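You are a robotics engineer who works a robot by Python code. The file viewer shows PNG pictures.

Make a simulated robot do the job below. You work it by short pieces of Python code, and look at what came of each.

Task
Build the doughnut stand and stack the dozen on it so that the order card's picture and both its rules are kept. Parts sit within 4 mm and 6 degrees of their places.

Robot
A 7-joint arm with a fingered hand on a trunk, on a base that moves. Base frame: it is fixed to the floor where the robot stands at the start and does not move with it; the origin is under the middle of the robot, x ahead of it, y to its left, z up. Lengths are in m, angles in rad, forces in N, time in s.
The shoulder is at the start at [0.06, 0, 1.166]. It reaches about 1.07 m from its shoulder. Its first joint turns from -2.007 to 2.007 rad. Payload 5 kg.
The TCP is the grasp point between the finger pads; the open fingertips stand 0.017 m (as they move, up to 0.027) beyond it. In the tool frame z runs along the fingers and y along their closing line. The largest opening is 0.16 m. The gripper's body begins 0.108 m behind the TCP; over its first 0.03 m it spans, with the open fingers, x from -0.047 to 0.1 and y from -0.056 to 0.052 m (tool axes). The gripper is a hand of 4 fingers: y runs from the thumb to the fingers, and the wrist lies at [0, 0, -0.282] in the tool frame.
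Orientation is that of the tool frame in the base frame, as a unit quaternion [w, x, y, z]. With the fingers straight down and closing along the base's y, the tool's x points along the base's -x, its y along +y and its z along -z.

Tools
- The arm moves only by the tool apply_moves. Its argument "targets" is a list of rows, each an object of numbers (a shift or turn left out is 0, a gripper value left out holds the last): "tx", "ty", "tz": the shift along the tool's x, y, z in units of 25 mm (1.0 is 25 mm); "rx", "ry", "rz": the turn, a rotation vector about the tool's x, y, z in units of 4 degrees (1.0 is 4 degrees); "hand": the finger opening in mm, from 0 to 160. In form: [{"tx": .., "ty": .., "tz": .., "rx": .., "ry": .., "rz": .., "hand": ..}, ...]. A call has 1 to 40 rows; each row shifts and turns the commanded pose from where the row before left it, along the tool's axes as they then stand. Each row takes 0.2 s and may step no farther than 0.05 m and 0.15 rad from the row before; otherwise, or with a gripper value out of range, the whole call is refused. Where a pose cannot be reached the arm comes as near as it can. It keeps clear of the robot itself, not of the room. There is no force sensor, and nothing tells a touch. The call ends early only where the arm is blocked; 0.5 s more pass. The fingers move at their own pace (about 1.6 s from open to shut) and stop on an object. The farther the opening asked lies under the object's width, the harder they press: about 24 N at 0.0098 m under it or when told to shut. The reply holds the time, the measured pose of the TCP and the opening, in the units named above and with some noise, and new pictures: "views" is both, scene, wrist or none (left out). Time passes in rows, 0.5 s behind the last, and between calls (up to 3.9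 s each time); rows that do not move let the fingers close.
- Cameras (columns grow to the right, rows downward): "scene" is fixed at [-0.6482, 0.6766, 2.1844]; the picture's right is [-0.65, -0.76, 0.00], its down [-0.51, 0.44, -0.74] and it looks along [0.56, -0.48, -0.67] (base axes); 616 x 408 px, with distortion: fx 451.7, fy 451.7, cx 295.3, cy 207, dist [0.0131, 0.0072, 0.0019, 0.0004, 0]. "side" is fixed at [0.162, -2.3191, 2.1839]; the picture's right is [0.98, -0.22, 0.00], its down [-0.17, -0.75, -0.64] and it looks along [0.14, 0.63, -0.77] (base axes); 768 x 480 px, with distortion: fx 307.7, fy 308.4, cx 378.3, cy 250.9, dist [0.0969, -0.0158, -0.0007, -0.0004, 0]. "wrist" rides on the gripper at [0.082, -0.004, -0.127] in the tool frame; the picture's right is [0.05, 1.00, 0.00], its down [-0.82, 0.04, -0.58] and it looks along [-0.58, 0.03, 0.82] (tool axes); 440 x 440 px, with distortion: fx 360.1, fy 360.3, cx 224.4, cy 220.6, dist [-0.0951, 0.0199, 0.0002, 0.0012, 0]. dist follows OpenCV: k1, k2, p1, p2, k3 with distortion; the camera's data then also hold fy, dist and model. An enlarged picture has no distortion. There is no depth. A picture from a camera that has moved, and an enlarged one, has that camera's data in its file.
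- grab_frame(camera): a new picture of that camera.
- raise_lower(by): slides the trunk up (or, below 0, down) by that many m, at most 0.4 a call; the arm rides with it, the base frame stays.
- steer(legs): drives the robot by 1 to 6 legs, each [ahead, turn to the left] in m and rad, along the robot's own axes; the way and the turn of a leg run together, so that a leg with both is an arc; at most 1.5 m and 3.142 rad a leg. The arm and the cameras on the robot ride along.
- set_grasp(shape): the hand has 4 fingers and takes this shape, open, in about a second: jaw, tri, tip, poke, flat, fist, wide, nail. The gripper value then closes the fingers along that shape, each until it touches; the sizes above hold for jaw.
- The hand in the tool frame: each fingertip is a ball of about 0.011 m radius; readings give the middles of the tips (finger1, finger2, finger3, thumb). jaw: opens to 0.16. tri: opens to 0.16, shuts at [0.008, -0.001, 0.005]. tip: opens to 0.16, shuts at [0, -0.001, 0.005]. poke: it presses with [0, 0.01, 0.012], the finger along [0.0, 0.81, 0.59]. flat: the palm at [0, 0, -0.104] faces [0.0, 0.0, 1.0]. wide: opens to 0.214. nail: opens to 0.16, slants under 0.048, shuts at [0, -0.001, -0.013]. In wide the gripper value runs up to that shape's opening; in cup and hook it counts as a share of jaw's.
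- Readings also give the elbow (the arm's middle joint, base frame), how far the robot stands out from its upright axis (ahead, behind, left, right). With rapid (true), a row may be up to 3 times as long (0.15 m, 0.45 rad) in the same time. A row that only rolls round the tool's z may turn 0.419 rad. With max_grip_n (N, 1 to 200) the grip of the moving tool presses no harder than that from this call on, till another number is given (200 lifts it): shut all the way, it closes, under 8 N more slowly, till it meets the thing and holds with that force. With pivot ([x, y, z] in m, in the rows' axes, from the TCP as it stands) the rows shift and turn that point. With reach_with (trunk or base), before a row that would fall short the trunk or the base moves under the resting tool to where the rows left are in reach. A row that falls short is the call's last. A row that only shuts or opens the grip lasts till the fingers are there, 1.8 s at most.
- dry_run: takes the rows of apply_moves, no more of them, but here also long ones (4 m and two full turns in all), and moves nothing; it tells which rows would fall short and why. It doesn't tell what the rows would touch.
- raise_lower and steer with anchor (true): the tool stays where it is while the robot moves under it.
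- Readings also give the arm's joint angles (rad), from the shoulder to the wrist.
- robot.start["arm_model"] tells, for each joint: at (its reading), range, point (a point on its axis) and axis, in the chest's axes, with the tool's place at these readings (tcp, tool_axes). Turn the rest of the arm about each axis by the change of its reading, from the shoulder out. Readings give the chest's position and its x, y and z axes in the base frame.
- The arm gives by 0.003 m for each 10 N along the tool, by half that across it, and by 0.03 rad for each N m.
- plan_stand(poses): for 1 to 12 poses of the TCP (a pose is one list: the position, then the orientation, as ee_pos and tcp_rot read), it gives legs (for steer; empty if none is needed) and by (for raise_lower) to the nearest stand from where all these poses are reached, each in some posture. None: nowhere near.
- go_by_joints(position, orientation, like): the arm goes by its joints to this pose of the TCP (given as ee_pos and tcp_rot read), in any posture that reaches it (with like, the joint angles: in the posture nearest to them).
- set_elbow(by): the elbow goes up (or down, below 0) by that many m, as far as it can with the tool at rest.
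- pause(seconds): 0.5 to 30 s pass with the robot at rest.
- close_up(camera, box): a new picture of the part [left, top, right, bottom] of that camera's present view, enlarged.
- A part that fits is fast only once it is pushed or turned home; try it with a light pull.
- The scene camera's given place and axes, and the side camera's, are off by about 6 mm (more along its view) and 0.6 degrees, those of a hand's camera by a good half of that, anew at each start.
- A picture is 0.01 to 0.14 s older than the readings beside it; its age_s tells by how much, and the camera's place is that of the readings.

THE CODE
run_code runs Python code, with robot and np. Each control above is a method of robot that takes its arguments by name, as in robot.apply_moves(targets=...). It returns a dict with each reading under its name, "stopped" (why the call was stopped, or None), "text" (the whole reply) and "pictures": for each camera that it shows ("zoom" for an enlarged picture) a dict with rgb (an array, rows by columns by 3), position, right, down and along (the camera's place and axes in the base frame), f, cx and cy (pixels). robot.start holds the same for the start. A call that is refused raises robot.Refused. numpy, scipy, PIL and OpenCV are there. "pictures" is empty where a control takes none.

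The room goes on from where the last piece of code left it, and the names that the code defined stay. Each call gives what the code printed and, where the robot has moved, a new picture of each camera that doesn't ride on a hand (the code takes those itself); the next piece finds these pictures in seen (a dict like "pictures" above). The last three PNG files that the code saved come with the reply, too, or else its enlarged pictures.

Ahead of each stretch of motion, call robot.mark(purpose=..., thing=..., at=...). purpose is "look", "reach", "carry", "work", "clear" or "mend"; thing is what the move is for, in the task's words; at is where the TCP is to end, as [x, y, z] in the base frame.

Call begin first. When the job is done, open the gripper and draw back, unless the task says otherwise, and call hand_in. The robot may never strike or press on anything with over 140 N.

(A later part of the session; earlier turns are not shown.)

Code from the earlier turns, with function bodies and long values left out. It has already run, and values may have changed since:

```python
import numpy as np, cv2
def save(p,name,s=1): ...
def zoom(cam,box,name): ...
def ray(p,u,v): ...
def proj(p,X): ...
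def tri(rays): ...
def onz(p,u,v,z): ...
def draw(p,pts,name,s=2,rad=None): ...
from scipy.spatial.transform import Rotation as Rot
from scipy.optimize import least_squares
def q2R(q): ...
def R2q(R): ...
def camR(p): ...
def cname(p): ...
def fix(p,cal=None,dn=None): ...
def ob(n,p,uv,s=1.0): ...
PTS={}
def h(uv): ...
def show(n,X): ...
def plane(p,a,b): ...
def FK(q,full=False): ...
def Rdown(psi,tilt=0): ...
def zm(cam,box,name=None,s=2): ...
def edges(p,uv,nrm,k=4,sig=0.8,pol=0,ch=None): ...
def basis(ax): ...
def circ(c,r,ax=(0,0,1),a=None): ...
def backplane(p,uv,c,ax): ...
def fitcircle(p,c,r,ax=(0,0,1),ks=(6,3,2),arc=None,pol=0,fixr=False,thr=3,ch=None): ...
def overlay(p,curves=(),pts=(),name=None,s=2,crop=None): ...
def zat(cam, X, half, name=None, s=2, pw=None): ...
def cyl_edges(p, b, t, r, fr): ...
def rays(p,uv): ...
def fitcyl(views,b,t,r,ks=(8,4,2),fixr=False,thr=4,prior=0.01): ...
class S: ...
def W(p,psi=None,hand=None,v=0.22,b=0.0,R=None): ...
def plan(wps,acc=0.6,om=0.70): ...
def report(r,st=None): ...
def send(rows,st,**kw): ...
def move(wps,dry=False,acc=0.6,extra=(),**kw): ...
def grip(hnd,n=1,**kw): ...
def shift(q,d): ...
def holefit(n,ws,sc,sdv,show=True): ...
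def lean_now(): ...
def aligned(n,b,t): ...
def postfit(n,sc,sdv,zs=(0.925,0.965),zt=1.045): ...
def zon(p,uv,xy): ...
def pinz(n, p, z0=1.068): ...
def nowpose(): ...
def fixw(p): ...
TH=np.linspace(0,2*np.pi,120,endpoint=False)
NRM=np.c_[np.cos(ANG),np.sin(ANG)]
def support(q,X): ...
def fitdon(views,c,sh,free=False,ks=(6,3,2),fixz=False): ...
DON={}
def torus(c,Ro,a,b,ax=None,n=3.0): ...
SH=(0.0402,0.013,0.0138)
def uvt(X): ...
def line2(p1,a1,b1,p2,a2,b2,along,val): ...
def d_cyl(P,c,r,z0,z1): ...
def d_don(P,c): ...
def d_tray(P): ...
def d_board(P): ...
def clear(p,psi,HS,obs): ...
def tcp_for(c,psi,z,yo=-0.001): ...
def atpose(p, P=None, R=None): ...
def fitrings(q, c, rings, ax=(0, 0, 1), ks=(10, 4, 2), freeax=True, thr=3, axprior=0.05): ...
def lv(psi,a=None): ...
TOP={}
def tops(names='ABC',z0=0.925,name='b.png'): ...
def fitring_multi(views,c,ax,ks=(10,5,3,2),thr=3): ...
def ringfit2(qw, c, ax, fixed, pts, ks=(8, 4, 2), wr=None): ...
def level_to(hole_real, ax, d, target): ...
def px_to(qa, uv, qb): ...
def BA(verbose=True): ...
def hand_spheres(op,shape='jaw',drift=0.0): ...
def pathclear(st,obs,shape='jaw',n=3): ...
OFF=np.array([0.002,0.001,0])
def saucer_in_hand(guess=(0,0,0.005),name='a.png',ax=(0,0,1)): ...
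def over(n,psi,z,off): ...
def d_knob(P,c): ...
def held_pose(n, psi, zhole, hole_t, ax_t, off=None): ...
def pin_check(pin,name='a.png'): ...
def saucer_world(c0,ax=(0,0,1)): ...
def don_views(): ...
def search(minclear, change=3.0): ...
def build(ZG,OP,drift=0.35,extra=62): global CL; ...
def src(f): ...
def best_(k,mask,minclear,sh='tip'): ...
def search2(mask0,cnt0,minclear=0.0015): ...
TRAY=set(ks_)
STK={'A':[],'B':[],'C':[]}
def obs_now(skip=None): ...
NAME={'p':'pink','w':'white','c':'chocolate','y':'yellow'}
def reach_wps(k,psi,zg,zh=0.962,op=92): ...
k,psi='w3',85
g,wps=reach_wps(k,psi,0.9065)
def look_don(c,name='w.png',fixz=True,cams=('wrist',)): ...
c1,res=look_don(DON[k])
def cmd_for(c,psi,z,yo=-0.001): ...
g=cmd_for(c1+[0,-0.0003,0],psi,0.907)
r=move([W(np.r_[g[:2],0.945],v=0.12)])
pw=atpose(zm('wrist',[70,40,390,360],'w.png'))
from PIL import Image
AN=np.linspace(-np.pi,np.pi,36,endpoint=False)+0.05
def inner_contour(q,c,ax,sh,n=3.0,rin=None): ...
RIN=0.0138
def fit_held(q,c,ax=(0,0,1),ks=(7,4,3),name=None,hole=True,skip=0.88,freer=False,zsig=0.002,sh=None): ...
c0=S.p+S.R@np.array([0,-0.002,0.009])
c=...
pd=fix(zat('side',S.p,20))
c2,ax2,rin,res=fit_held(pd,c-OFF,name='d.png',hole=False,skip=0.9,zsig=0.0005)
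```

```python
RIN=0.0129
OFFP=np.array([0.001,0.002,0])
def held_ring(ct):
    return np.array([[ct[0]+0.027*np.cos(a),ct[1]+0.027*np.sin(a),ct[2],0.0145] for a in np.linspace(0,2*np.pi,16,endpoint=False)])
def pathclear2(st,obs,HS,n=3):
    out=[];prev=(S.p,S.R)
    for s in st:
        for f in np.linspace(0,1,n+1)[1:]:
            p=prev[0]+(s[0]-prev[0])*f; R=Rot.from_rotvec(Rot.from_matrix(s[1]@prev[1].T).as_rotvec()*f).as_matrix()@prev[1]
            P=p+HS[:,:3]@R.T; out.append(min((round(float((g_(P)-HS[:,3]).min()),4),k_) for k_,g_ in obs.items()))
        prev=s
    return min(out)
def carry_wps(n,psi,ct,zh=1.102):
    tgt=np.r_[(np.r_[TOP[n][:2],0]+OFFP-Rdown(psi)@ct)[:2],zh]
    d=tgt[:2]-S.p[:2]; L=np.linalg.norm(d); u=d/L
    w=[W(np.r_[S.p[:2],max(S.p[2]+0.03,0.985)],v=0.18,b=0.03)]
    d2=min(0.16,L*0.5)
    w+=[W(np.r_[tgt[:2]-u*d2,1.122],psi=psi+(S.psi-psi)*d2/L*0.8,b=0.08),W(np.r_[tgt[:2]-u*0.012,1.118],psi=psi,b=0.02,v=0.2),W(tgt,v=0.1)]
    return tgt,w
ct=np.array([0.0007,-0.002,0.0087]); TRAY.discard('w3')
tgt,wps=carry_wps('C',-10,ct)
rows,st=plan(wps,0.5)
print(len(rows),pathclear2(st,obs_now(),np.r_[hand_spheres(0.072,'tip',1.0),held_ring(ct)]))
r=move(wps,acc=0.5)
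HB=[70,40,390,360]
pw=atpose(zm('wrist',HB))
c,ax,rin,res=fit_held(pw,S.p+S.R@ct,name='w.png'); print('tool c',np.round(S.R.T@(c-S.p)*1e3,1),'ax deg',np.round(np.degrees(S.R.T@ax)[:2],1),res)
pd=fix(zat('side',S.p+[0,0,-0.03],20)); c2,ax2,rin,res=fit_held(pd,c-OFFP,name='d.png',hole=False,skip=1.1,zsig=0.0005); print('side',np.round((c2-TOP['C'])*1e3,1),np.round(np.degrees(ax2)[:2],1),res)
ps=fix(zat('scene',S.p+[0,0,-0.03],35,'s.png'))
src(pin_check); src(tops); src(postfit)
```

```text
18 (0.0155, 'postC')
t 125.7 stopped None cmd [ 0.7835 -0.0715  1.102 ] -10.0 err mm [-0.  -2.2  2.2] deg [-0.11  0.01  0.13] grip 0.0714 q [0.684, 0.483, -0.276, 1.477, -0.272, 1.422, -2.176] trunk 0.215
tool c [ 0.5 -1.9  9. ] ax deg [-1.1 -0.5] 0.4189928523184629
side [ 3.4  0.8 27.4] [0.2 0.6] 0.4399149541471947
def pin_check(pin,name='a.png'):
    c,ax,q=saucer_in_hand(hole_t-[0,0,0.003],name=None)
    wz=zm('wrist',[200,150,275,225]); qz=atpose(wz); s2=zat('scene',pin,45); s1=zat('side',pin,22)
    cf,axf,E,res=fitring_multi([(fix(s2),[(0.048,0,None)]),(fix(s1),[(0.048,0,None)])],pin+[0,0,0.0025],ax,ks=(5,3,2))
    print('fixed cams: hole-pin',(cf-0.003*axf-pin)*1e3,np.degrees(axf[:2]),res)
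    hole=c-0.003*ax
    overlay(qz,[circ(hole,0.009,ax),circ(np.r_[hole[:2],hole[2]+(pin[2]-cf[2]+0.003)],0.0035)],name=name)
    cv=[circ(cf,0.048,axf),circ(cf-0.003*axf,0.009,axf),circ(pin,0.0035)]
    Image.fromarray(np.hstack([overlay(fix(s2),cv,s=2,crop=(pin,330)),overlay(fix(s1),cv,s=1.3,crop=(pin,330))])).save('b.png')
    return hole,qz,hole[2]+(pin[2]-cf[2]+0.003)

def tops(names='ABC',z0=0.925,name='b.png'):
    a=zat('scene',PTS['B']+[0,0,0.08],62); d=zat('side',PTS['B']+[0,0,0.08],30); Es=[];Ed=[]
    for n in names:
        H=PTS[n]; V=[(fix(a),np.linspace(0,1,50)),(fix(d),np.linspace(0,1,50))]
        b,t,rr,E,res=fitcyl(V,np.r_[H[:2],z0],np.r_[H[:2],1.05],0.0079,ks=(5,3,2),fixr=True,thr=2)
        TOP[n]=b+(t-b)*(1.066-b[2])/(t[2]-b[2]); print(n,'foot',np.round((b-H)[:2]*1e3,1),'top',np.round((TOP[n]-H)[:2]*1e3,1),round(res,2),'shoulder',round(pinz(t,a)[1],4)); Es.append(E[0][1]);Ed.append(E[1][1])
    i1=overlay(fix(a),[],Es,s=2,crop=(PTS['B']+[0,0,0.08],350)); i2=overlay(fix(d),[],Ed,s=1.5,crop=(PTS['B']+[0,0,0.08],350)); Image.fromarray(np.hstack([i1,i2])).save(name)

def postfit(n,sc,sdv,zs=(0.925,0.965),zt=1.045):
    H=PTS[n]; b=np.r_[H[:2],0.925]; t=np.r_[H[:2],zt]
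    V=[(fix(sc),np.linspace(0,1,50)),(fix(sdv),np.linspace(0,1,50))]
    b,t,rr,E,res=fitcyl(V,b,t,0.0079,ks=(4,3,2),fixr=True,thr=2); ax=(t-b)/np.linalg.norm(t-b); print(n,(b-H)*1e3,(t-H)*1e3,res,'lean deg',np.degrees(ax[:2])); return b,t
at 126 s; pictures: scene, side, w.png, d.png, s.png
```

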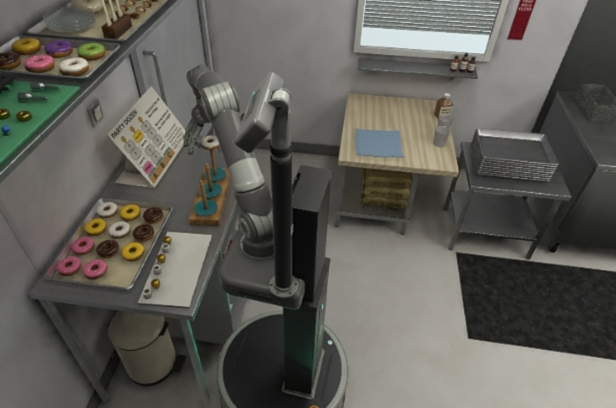

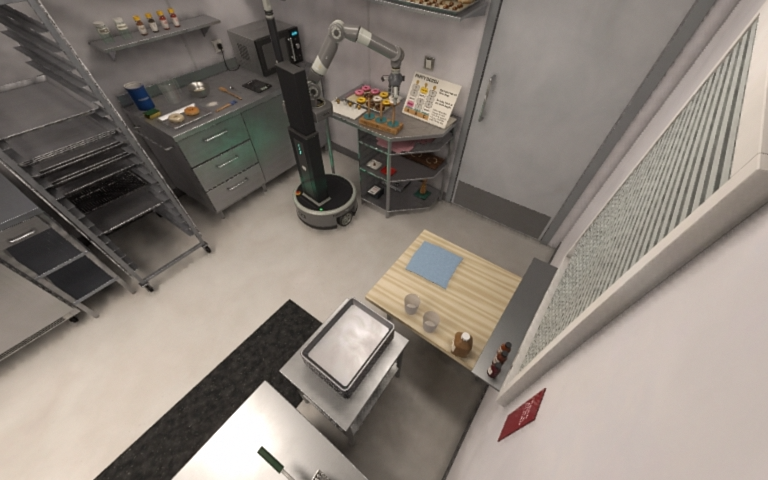

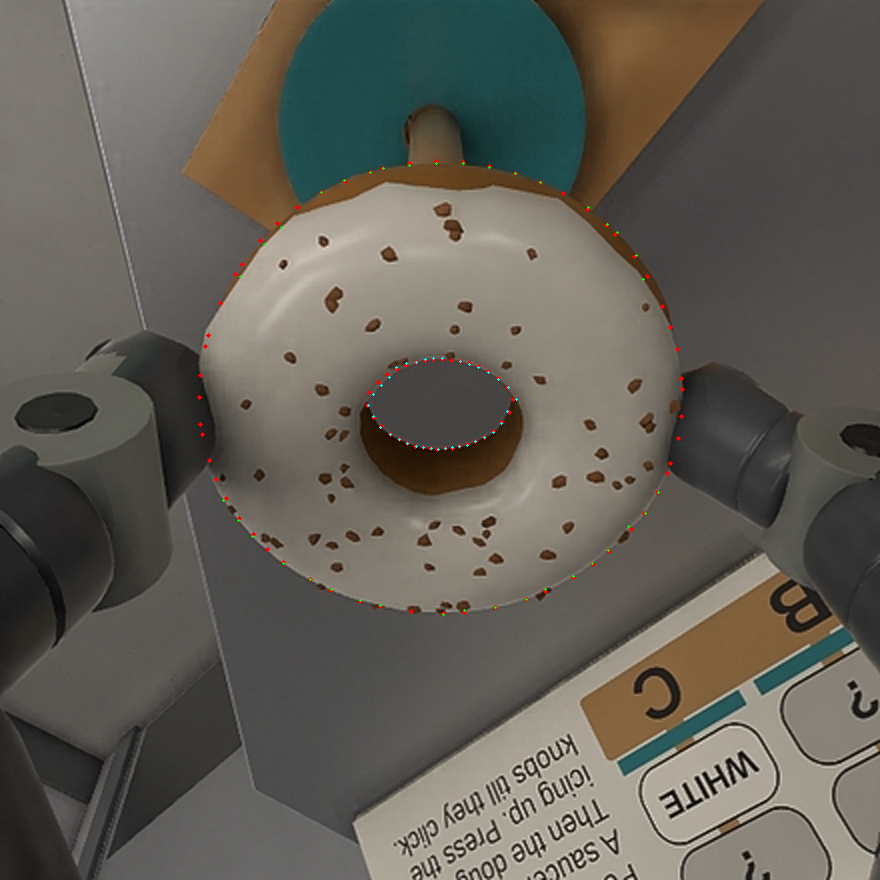

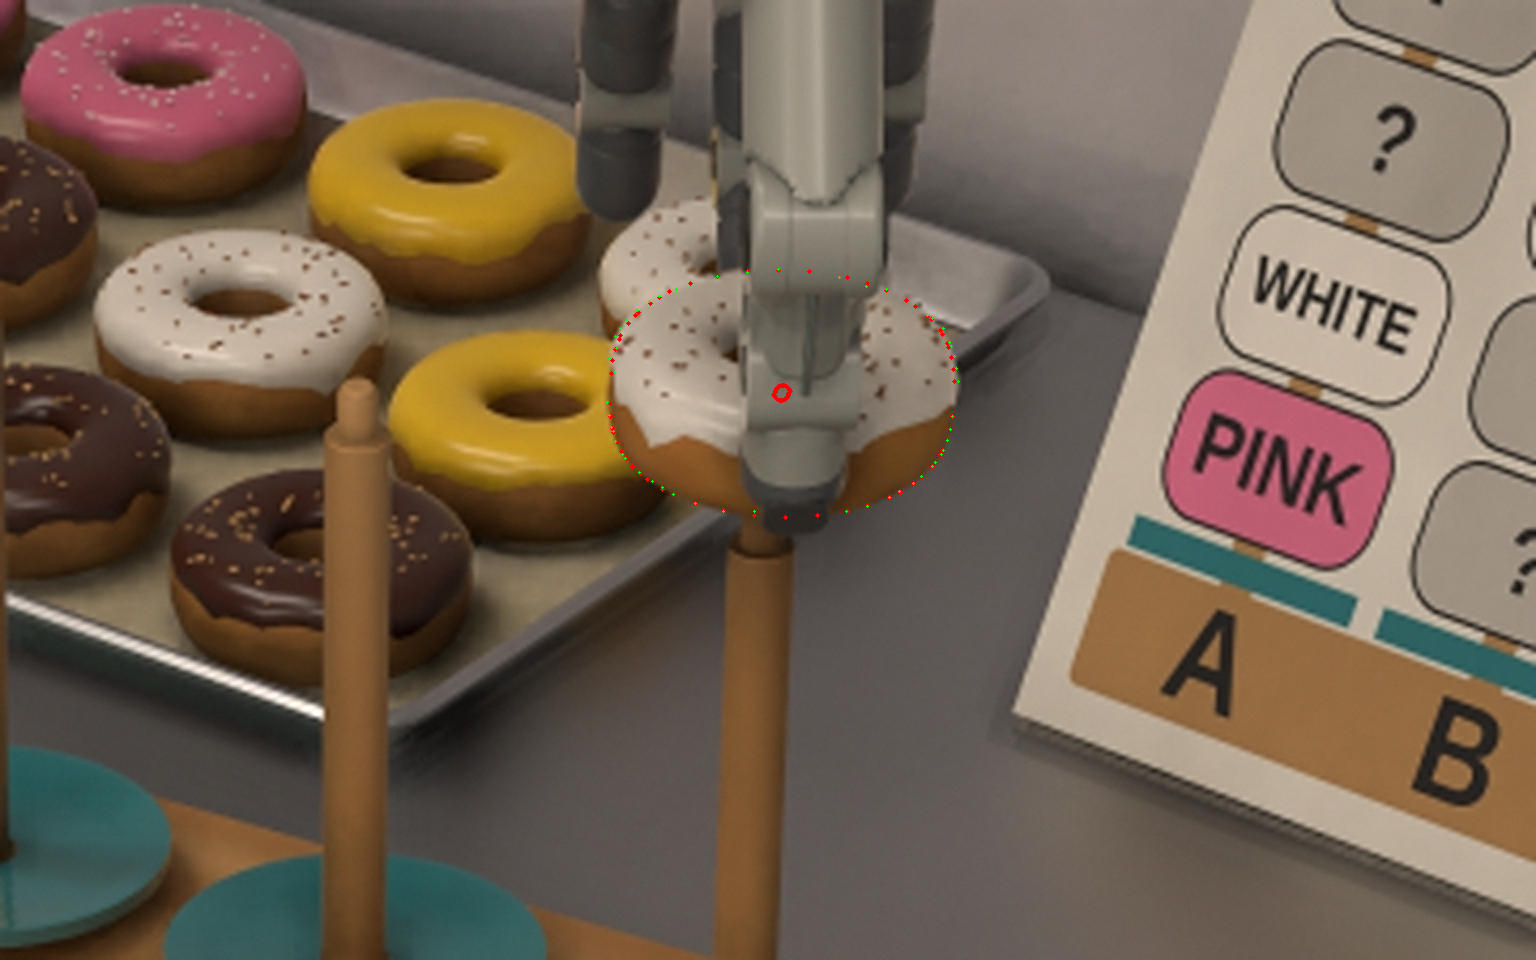

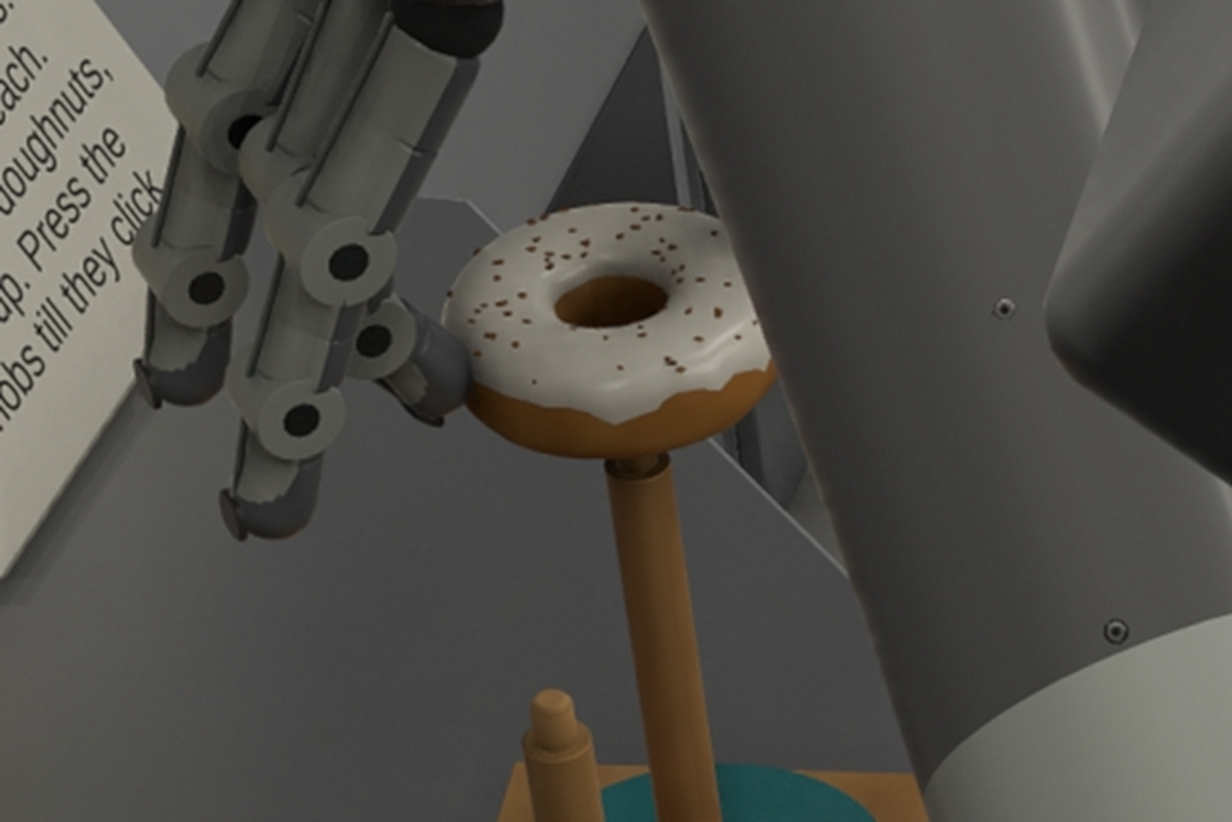

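```python
def fit_world(views,c,ax=(0,0,1),ks=(7,4,3,2),tsig=0.03,zsig=0.003,sh=None):
    sh=SH if sh is None else sh
    x=np.r_[c,ax[0],ax[1]]; x0=x.copy(); A=lambda x:np.array([x[3],x[4],1.])/np.sqrt(1+x[3]**2+x[4]**2)
    for k in ks:
        X=torus(x[:3],*sh,ax=A(x)); E=[]
        for q in views:
            e,st=edges(q,support(q,X),NRM,k); E.append((q,e,st>3))
        def f(x):
            X=torus(x[:3],*sh,ax=A(x))
            return np.concatenate([(((e-support(q,X))*NRM).sum(1))[ok] for q,e,ok in E]+[(x[3:]-x0[3:])/tsig,[(x[2]-x0[2])/zsig]])
        so=least_squares(f,x,loss='cauchy',f_scale=0.5,x_scale=[1e-3]*3+[0.02]*2); x=so.x
    return x[:3],A(x),E,float(np.median(np.abs(so.fun)))
def show2(views,c,ax,E,extra=(),name='b.png',half=260):
    ims=[]
    for (q,e,ok),s in zip(E,(2,1.5,1.5)):
        X=torus(c,*SH,ax=ax); im=cv2.resize(q['rgb'],None,fx=s,fy=s,interpolation=cv2.INTER_CUBIC).copy()
        for pts,col,rr in [(support(q,X),(255,0,0),2),(e[ok],(0,255,0),1)]+[(proj(q,cv_),(0,255,255),1) for cv_ in extra]:
            for u,v in pts: cv2.circle(im,(int(round(s*(u+.5)-.5)),int(round(s*(v+.5)-.5))),rr,col,-1)
        u,v=(proj(q,c[None])[0]*s).astype(int); im=np.pad(im,((half,half),(half,half),(0,0))); ims.append(im[v:v+2*half,u:u+2*half])
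    Image.fromarray(np.hstack(ims)).save(name)
cw,axw,E,res=fit_world([ps,pd],c2); print(np.round((cw-TOP['C'])*1e3,1),np.degrees(axw[:2]),res, 'real-cmd',np.round((cw-c)*1e3,1))
H=PTS['C']; V=[(ps,np.linspace(0,1,50)),(pd,np.linspace(0,1,50))]
b,t,rr,E2,res=fitcyl(V,np.r_[H[:2],0.96],np.r_[H[:2],1.05],0.0079,ks=(5,3,2),fixr=True,thr=2); print((b-H)*1e3,(t-H)*1e3,res,TOP['C'],PTS['C'])
show2([ps,pd],cw,axw,E,extra=[circ(np.r_[TOP['C'][:2],1.057],0.008)])
```

```text
[ 3.3  0.1 27.7] [0.2488 0.3986] 0.3210863806976724 real-cmd [ 2.  -2.   0.4]
[ 0.2221  0.1414 42.8914] [  0.0089   0.3494 132.8914] 0.17193923583559872 [ 0.7815 -0.0754  1.0657] [ 0.7815 -0.0745  0.9171]
at 126 s; pictures: b.png
```

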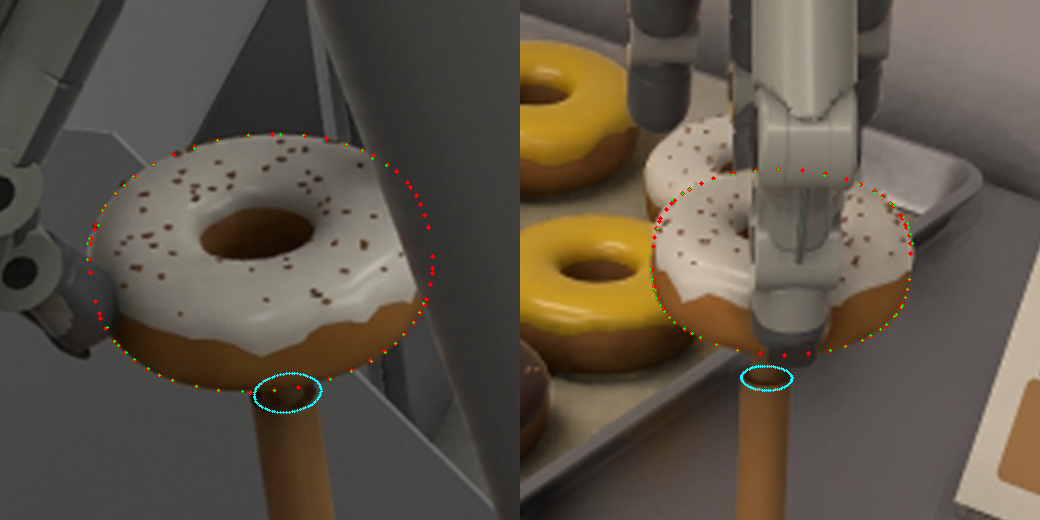

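```python
TOP['C']=np.r_[PTS['C'][:2]+[0.0001,0.0002],1.066]
xy=S.p[:2]+(TOP['C']-cw)[:2]
r=move([W(np.r_[xy,1.090],v=0.06,b=0.004),W(np.r_[xy,1.05],v=0.09),W(np.r_[xy,0.9675],v=0.14)],acc=0.5)
def measure(n,ct,d0=np.zeros(3),wr=True):
    c=S.p+S.R@ct; ax=np.array([0,0,1.])
    if wr:
        pw=atpose(zm('wrist',HB)); c,ax,rin,res=fit_held(pw,c,name='w.png',hole=(wr=='hole')); print('tool c',np.round(S.R.T@(c-S.p)*1e3,1),'ax deg',np.round(np.degrees(S.R.T@ax)[:2],1),round(res,2))
    ps=fix(zat('scene',c,35)); pd=fix(zat('side',c,20))
    cw,axw,E,res=fit_world([ps,pd],c+d0,ks=(9,5,3,2))
    print('ring-hole mm',np.round((cw-PTS[n])[:2]*1e3,1),'z',round(cw[2],4),'tilt',np.round(np.degrees(axw[:2]),1),'res',round(res,2),'real-cmd',np.round((cw-c)*1e3,1))
    show2([ps,pd],cw,axw,E,extra=[circ(np.r_[PTS[n][:2],1.057],0.008)])
    return cw,axw,c
cw,axw,c=measure('C',ct,np.array([0.001,-0.002,0]))
```

```text
t 127.7 stopped None cmd [ 0.7804 -0.0705  0.9675] -10.0 err mm [ 0.5 -1.5  0.2] deg [0.   0.   0.36] grip 0.0714 q [0.709, 0.621, -0.234, 1.627, -0.119, 1.07, -2.084] trunk 0.215
tool c [-1.1 -2.   9. ] ax deg [-5.8  0.2] 0.38
ring-hole mm [0.1 0.3] z 0.9572 tilt [1.1 0.1] res 0.46 real-cmd [ 0.5 -1.5 -1.3]
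at 128 s; pictures: scene, side, w.png, b.png
```

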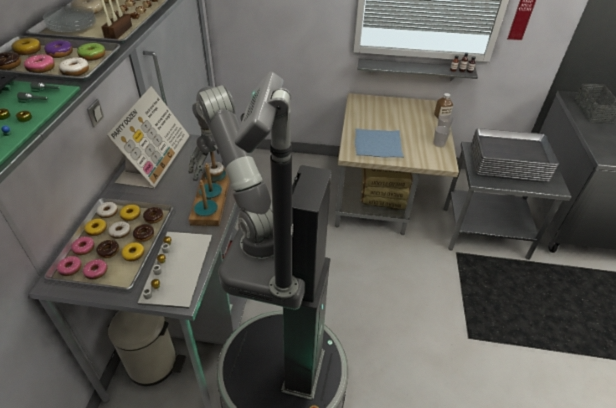

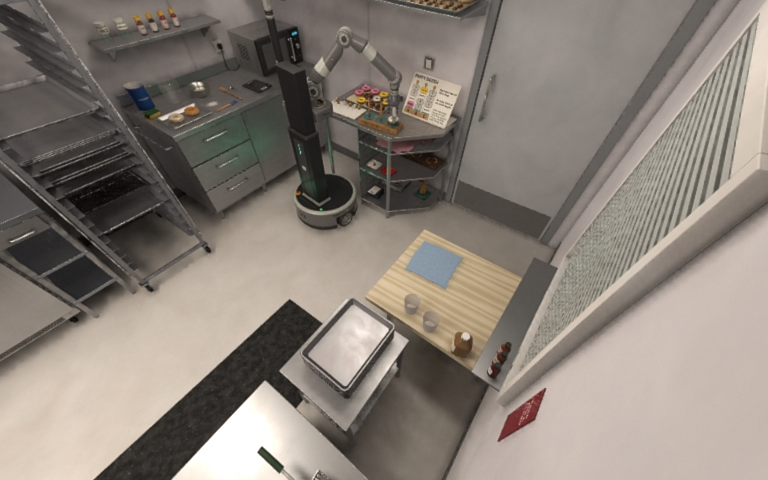

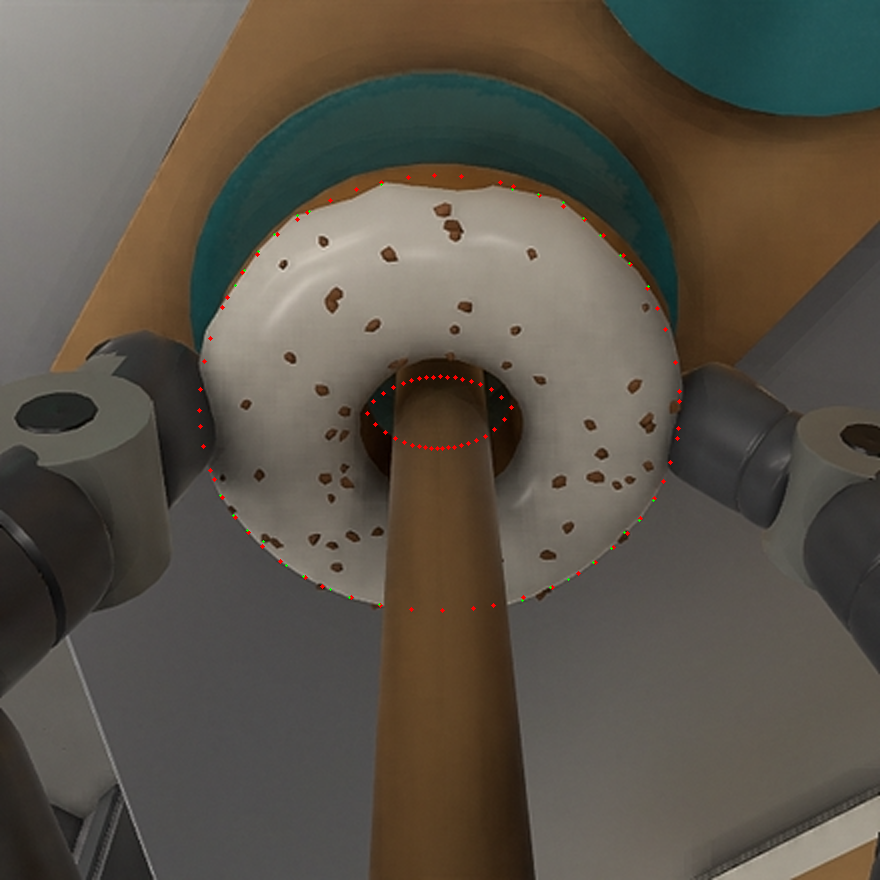

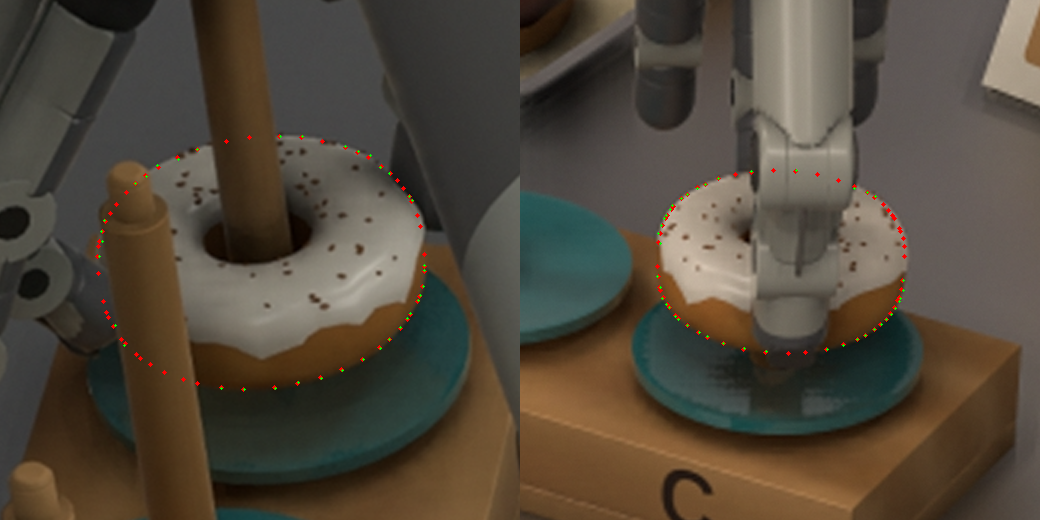

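```python
robot.mark(purpose='clear',thing='white doughnut',at=[float(x) for x in S.p])
r=grip(92)
def settled(n,lvl,z=None):
    c=np.r_[PTS[n][:2],(0.940+0.028*(lvl-1)) if z is None else z]
    zm('wrist',HB,'w.png'); ps=fix(zat('scene',c,35)); pd=fix(zat('side',c,20))
    cw,axw,E,res=fit_world([ps,pd],c,ks=(10,6,3,2))
    print('settled',n,lvl,'mm',np.round((cw-PTS[n])[:2]*1e3,1),'z',round(cw[2],4),'tilt',np.round(np.degrees(axw[:2]),1),'res',round(res,2))
    show2([ps,pd],cw,axw,E,extra=[circ(np.r_[PTS[n][:2],1.057],0.008)]); return cw
cw=settled('C',1); STK['C'].append('w3')
```

```text
t 128.8 stopped None cmd [ 0.7804 -0.0705  0.9675] -10.0 err mm [ 0.5 -1.7  0.5] deg [0.   0.   0.36] grip 0.1031 q [0.709, 0.621, -0.234, 1.627, -0.119, 1.068, -2.084] trunk 0.215
tips [[0.0297, 0.1129, -0.0047], [-0.0002, 0.0564, 0.0059], [-0.0305, 0.112, -0.0052], [0.0003, -0.057, 0.0038]]
settled C 1 mm [1.2 1.2] z 0.9405 tilt [0.7 2.4] res 0.42
at 129 s; pictures: scene, side, w.png, b.png
```

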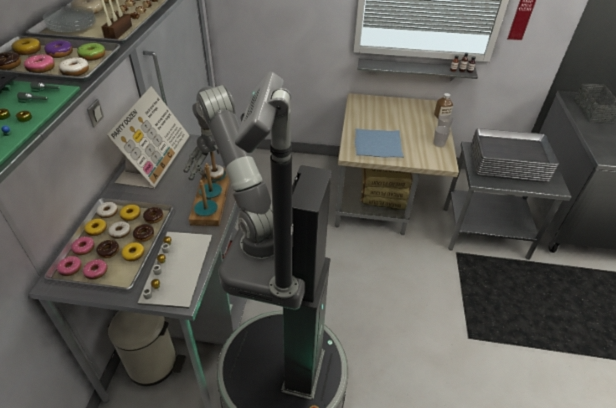

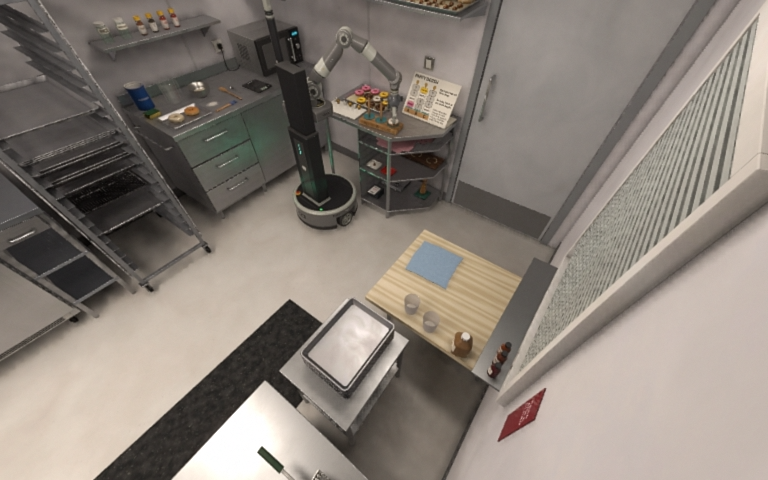

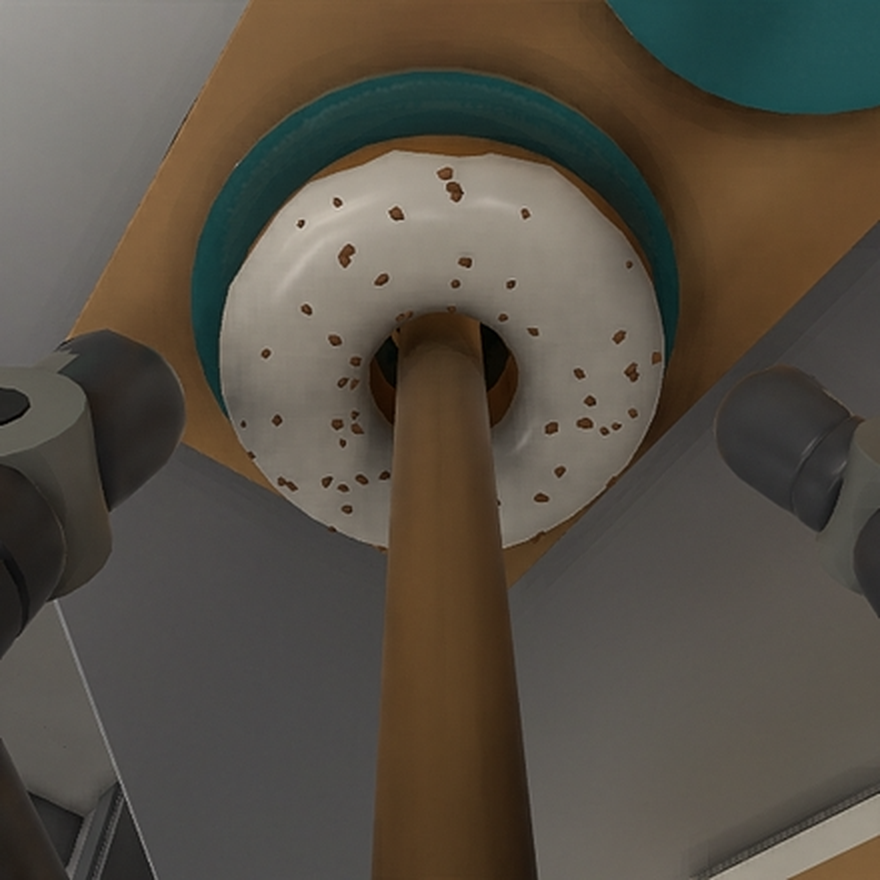

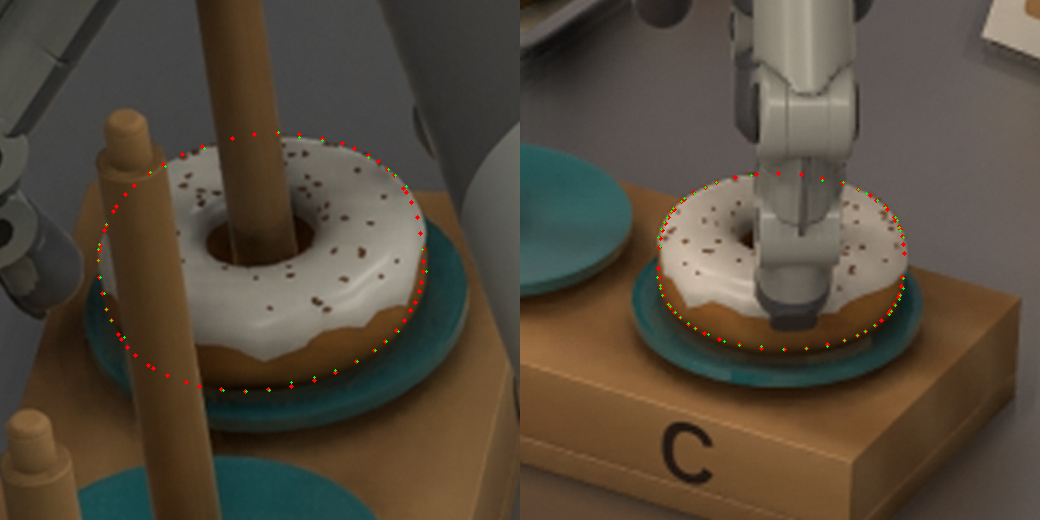

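```python
def scan(k,psis,zs=(0.907,0.909,0.9105),op=0.088,yos=(-0.002,-0.004)):
    o=obs_now(k)
    for z in zs:
        for yo in yos:
            out=[]
            for psi in psis:
                p=cmd_for(DON[k],psi,z,yo)
                a=clear(p,psi,hand_spheres(op,'tip'),o); b=clear(p,psi,hand_spheres(0.074,'tip',0.5),o)
                out.append(f"{psi}:{a[0]*1e3:.1f}{a[1][:2]}/{b[0]*1e3:.1f}{b[1][:2]}")
            print(z,yo,' '.join(out))
scan('p2',range(76,104,3))
```

```text
0.907 -0.002 76:1.0tr/-5.9tr 79:2.5tr/-6.0tr 82:3.2tr/-5.9tr 85:3.0tr/-3.2tr 88:2.8tr/1.1tr 91:1.2tr/-1.4p3 94:-0.3tr/-5.9p3 97:-1.7tr/-9.8p3 100:-3.0tr/-12.2p3 103:-4.2tr/-12.5p3
0.907 -0.004 76:-0.4tr/-5.3tr 79:1.2tr/-6.0tr 82:2.8tr/-6.0tr 85:3.0tr/-4.2tr 88:3.0tr/-0.0tr 91:2.5tr/-0.1p3 94:1.0tr/-4.7p3 97:-0.3tr/-8.8p3 100:-1.6tr/-11.7p3 103:-2.7tr/-12.5p3
0.909 -0.002 76:2.0tr/-3.9tr 79:3.5tr/-4.0tr 82:5.1tr/-3.9tr 85:5.0tr/-1.8tr 88:3.9tr/2.2tr 91:2.3tr/-0.5p3 94:0.8tr/-4.7p3 97:-0.6tr/-8.2p3 100:-1.9tr/-10.3p3 103:-3.1tr/-10.5p3
0.909 -0.004 76:0.7tr/-3.5tr 79:2.2tr/-4.0tr 82:3.9tr/-4.0tr 85:5.0tr/-2.6tr 88:5.0tr/1.1tr 91:3.6tr/0.8p3 94:2.1tr/-3.6p3 97:0.8tr/-7.3p3 100:-0.5tr/-9.9p3 103:-1.6tr/-10.5p3
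0.9105 -0.002 76:2.8tr/-2.4tr 79:4.4tr/-2.5tr 82:6.0tr/-2.5tr 85:6.4tr/-0.6tr 88:4.7tr/3.1tr 91:3.1tr/0.4p3 94:1.6tr/-3.7p3 97:0.2tr/-7.0p3 100:-1.1tr/-8.8p3 103:-2.3tr/-9.0p3
0.9105 -0.004 76:1.5tr/-2.0tr 79:3.0tr/-2.5tr 82:4.7tr/-2.5tr 85:6.5tr/-1.4tr 88:5.9tr/2.0tr 91:4.4tr/1.5p3 94:2.9tr/-2.7p3 97:1.6tr/-6.2p3 100:0.3tr/-8.4p3 103:-0.8tr/-9.0p3
at 129 s; pictures: none, as the robot has not moved
```

```python
def go_hover(k,psi,zg,op=92,zh=0.96):
    global g
    g,wps=reach_wps(k,psi,zg,zh=zh,op=op)
    n0=min('ABC',key=lambda n:np.linalg.norm(PTS[n][:2]-S.p[:2]))
    rows,st=plan(wps); o=obs_now(); o1={'p':o.pop('post'+n0)}
    for kk in STK[n0]: o.pop(kk)
    S0=(S.p,S.R); cl=pathclear(st,o,'tip'); S.p,S.R=st[1][0],st[1][1]; cl2=pathclear(st[2:],o1,'tip'); S.p,S.R=S0
    print(len(rows),'rows, clear',cl,cl2); assert cl[0]>0.006 and cl2[0]>0.006
    robot.mark(purpose='reach',thing=NAME[k[0]]+' doughnut',at=[float(x) for x in g])
    r=move(wps); print(r['fingertips'])
    pw=atpose(zm('wrist',[40,0,400,360]))
    c1,ax,rin,res=fit_held(pw,DON[k]+OFF,ks=(10,5,3),name='w.png',skip=1.1,zsig=0.0003)
    print('seen (cmd frame)',c1,'vs map',np.round((c1-DON[k])*1e3,1),'tilt',np.round(np.degrees(ax[:2]),1),'res',round(res,2),'in tool',np.round(S.R.T@(c1-S.p)*1e3,1))
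    return c1
k,psi,zg='p2',88.5,0.9085
c1=go_hover(k,psi,zg,op=88)
```

```text
23 rows, clear (0.022087361966919863, 'wall') (0.033204435136127766, 'p')
t 134.0 stopped None cmd [0.7011 0.6111 0.96  ] 88.5 err mm [-1.4  1.1  0.8] deg [-0.24  0.08  0.04] grip 0.0876 q [-0.094, 0.963, 0.246, 1.019, -0.618, 1.401, -2.583] trunk 0.215
[[0.0305, 0.1251, -0.0141], [-0.0003, 0.0549, 0.006], [-0.0305, 0.1227, -0.0125], [0.0003, -0.057, 0.0038]]
seen (cmd frame) [0.7023 0.609  0.8997] vs map [ 2.2 -1.   1.7] tilt [-2.2  0.4] res 0.36 in tool [ 2.  -1.2 60.3]
at 134 s; pictures: scene, side, w.png
```

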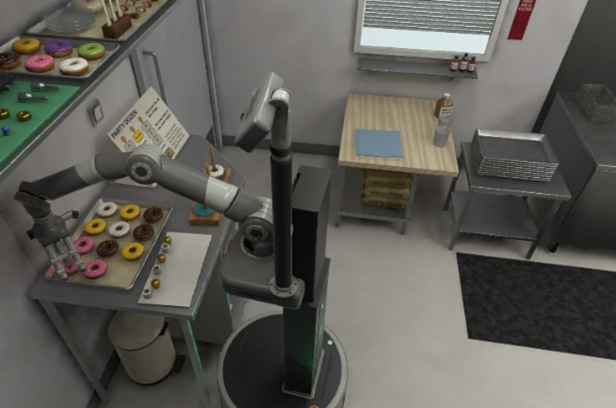

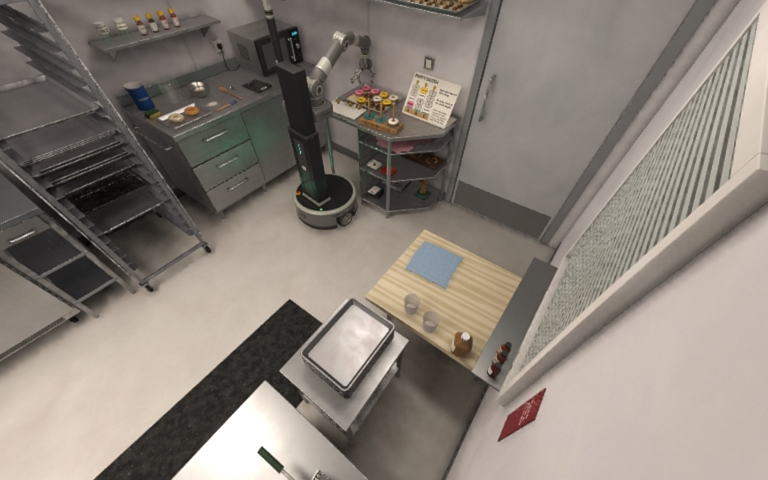

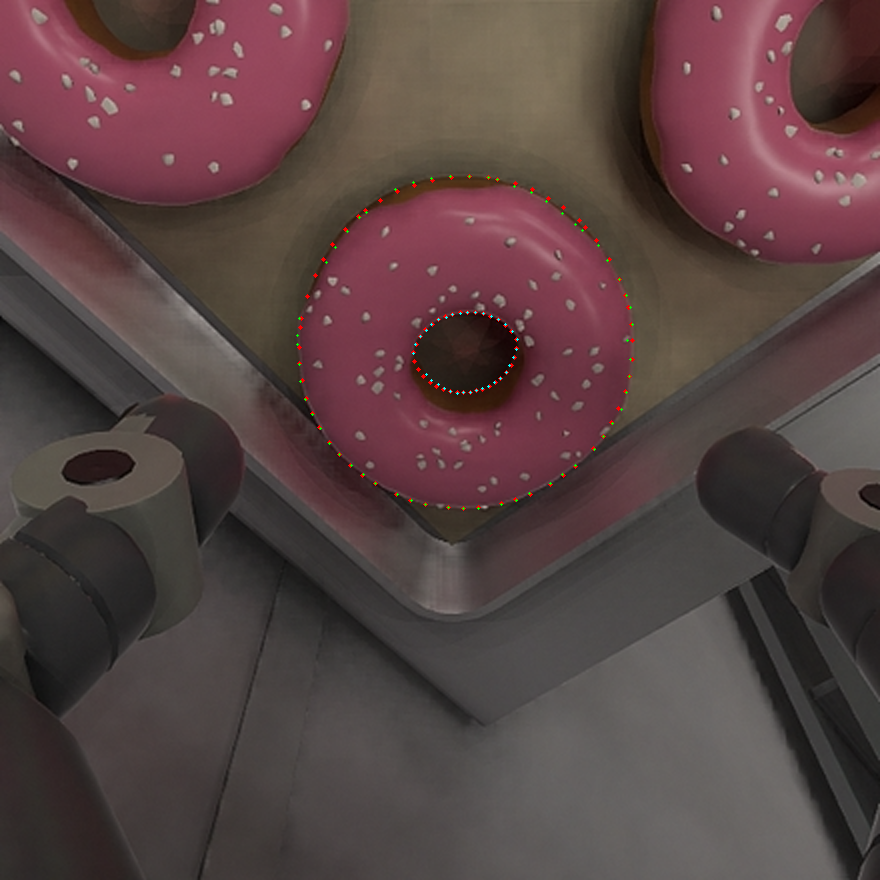

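```python
def pick_carry(k,c1,psi,zg,n,psi2,yo=-0.002,xo=0.0008,offp=(-0.0005,0.0015,0),zh=1.100):
    global ct,OFFP
    g=cmd_for(c1-Rdown(psi)[:,0]*xo,psi,zg,yo); ct=np.array([0.0003,-0.002,zg-0.898]); OFFP=np.array(offp,float)
    rows1,st1=plan([W(np.r_[g[:2],0.935],v=0.12,b=0.01),W(g,v=0.07)])
    S0=(S.p,S.R,S.psi,S.h); S.p,S.R,S.psi,S.h=st1[-1][:3]+(0,)
    tgt,wps=carry_wps(n,psi2,ct,zh+max(0,ct[2]-0.009)); rows2,st2=plan(wps,0.5)
    S.p,S.R=st2[1][0],st2[1][1]; cl=pathclear2(st2[2:],obs_now(k),np.r_[hand_spheres(0.072,'tip',1.0),held_ring(ct)]); S.p,S.R,S.psi,S.h=S0
    d=robot.dry_run(targets=rows1+rows2); print(len(rows2),'carry rows, clear',cl); assert 'every row is in reach' in d['text'],d['text']; assert cl[0]>0.006
    r=send(rows1+[{'hand':0.0}],st1+[st1[-1][:3]+(0,)],max_grip_n=8); print(r['fingertips'])
    tips=np.array(r['fingertips']); w=tips[1,1]-tips[3,1]-0.024
    assert 0.066<w<0.082,'odd grip %f'%w
    robot.mark(purpose='carry',thing=NAME[k[0]]+' doughnut',at=[float(x) for x in np.r_[tgt[:2],max(0.9675,0.9395+0.028*len(STK[n])+ct[2])]])
    r=send(rows2,st2); print(r['fingertips']); TRAY.discard(k)
    return measure(n,ct,-OFFP,wr='hole')
for n in 'AB': print(n,TOP[n]-PTS[n])
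cw,axw,c=pick_carry(k,c1,psi,zg,'A',-10)
```

```text
A [-0.0001 -0.0006  0.1488]
B [-0.0005 -0.0004  0.1487]
18 carry rows, clear (0.0138, 'postA')
t 136.7 stopped None cmd [0.7003 0.6099 0.9085] 88.5 err mm [-2.3  0.2 -1.8] deg [-0.24  0.08  0.04] grip 0.0741 q [-0.089, 1.021, 0.25, 1.051, -0.6, 1.293, -2.534] trunk 0.215
[[0.0299, 0.1107, -0.0041], [0.0005, 0.0472, 0.0063], [-0.0304, 0.1102, -0.0033], [-0.0006, -0.0499, 0.004]]
t 140.8 stopped None cmd [0.6195 0.0772 1.1015] -10.0 err mm [-1.3 -0.9  1.1] deg [ 0.11 -0.01  0.24] grip 0.092 q [0.405, 0.021, -0.234, 2.089, -0.326, 1.215, -1.766] trunk 0.215
[[0.0297, 0.0949, 0.0045], [0.0005, 0.0472, 0.0063], [-0.0306, 0.0949, 0.0039], [-0.0006, -0.0499, 0.004]]
tool c [ 0.6 -1.6  9.6] ax deg [-1.5  0.3] 0.37
ring-hole mm [0.8 0.3] z 1.092 tilt [1.2 0.9] res 0.42 real-cmd [ 1.7 -1.1  0.1]
at 141 s; pictures: scene, side, w.png, b.png
```

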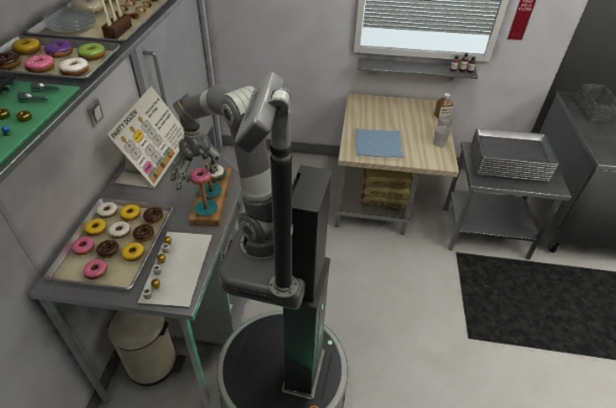

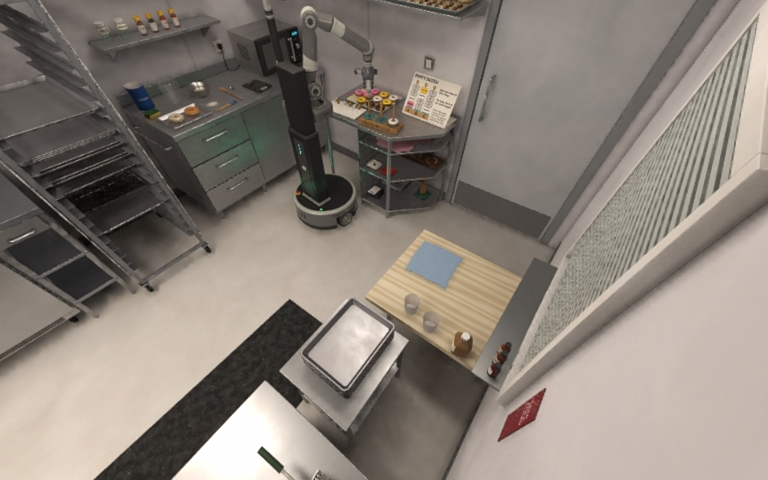

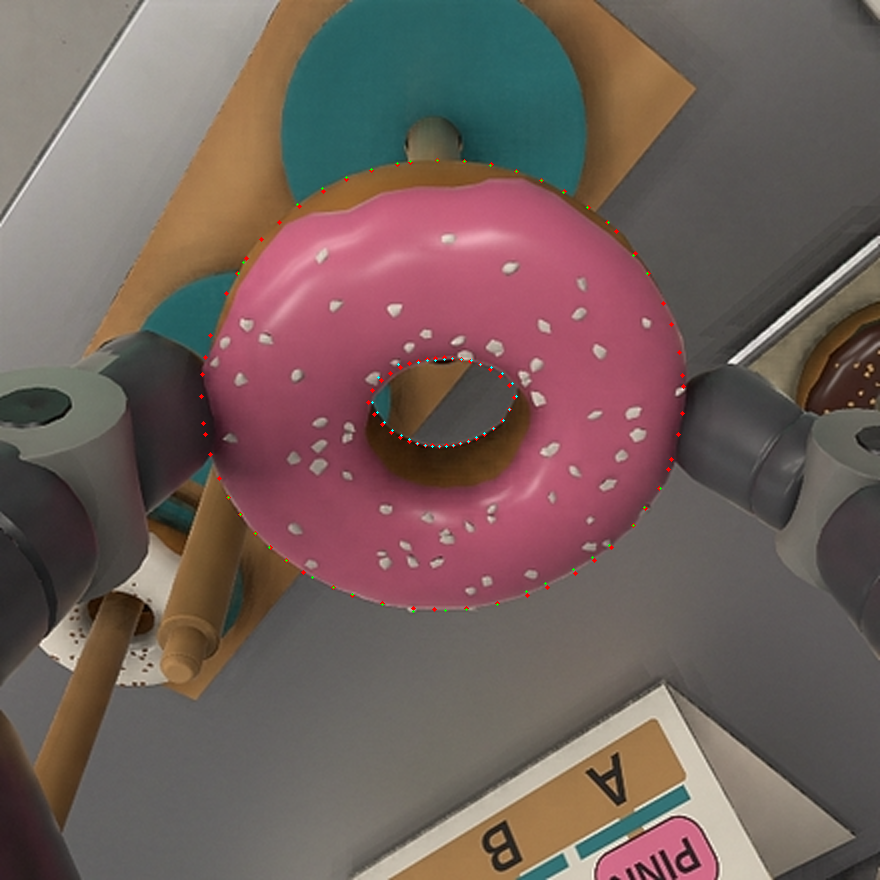

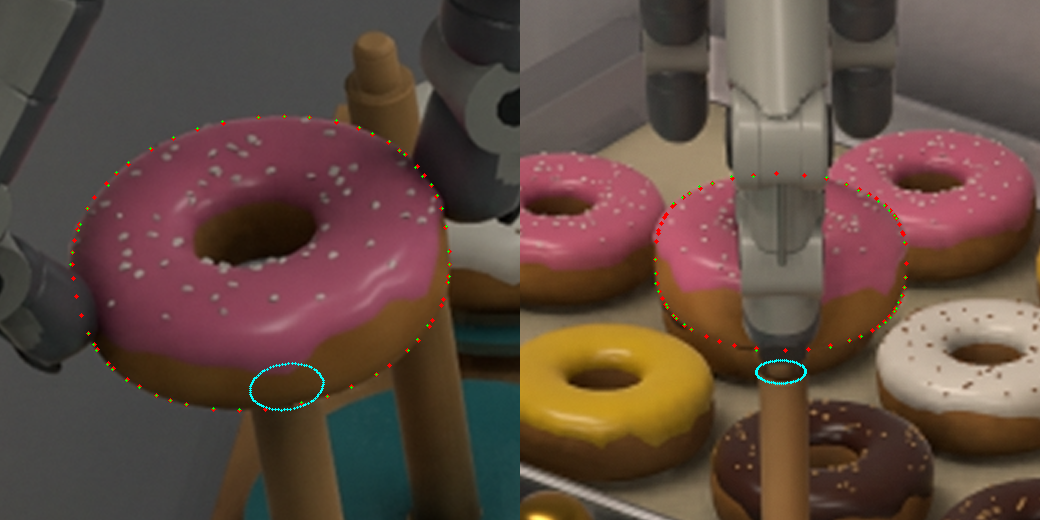

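```python
ZS={'A':[],'B':[],'C':[0.9400]}
def lower(k,n,cw,c,op=92,gap=0.001,tol=0.0016,auto=True):
    global ct
    ct=S.R.T@(c-S.p); d=cw-c
    xy=S.p[:2]+(PTS[n]-cw)[:2]; zrest=(ZS[n][-1]+DH) if ZS[n] else 0.940
    z=max(0.9675,zrest+gap+ct[2]+0.0005)
    r=move([W(np.r_[xy,S.p[2]-0.012],v=0.07,b=0.004),W(np.r_[xy,1.05],v=0.10),W(np.r_[xy,z+0.006],v=0.14),W(np.r_[xy,z],v=0.04)],acc=0.5)
    zm('wrist',HB,'w0.png')
    cw2,axw,_=measure(n,ct,d,wr=False); e=np.linalg.norm((cw2-PTS[n])[:2])
    if auto and e<tol: return release(k,n,op,zrest)
    print('NOT released'); return cw2
def release(k,n,op=92,zrest=None):
    robot.mark(purpose='clear',thing=NAME[k[0]]+' doughnut',at=[float(x) for x in S.p])
    r=grip(op); STK[n].append(k); cw=settled(n,len(STK[n]),zrest); ZS[n].append(float(cw[2])); return cw
DH=0.028
cw=lower(k,'A',cw,c)
```

```text
t 142.9 stopped None cmd [0.6187 0.0769 0.9675] -10.0 err mm [-0.6 -0.8  0.9] deg [0.   0.   0.24] grip 0.092 q [0.429, 0.241, -0.223, 2.234, -0.119, 0.785, -1.707] trunk 0.215
ring-hole mm [ 0.3 -0.2] z 0.9578 tilt [0.6 0.6] res 0.43 real-cmd [ 1.9 -1.3 -0. ]
t 143.6 stopped None cmd [0.6187 0.0769 0.9675] -10.0 err mm [-0.7 -0.8  1. ] deg [0.   0.   0.24] grip 0.0952 q [0.429, 0.239, -0.223, 2.234, -0.119, 0.785, -1.709] trunk 0.215
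tips [[0.0297, 0.0964, 0.0042], [0.0, 0.0484, 0.0072], [-0.03, 0.096, 0.0043], [0.0006, -0.0522, 0.0039]]
settled A 1 mm [-1.4  0.3] z 0.9406 tilt [-0.6  1.8] res 0.25
at 144 s; pictures: scene, side, w0.png, w.png, b.png
```

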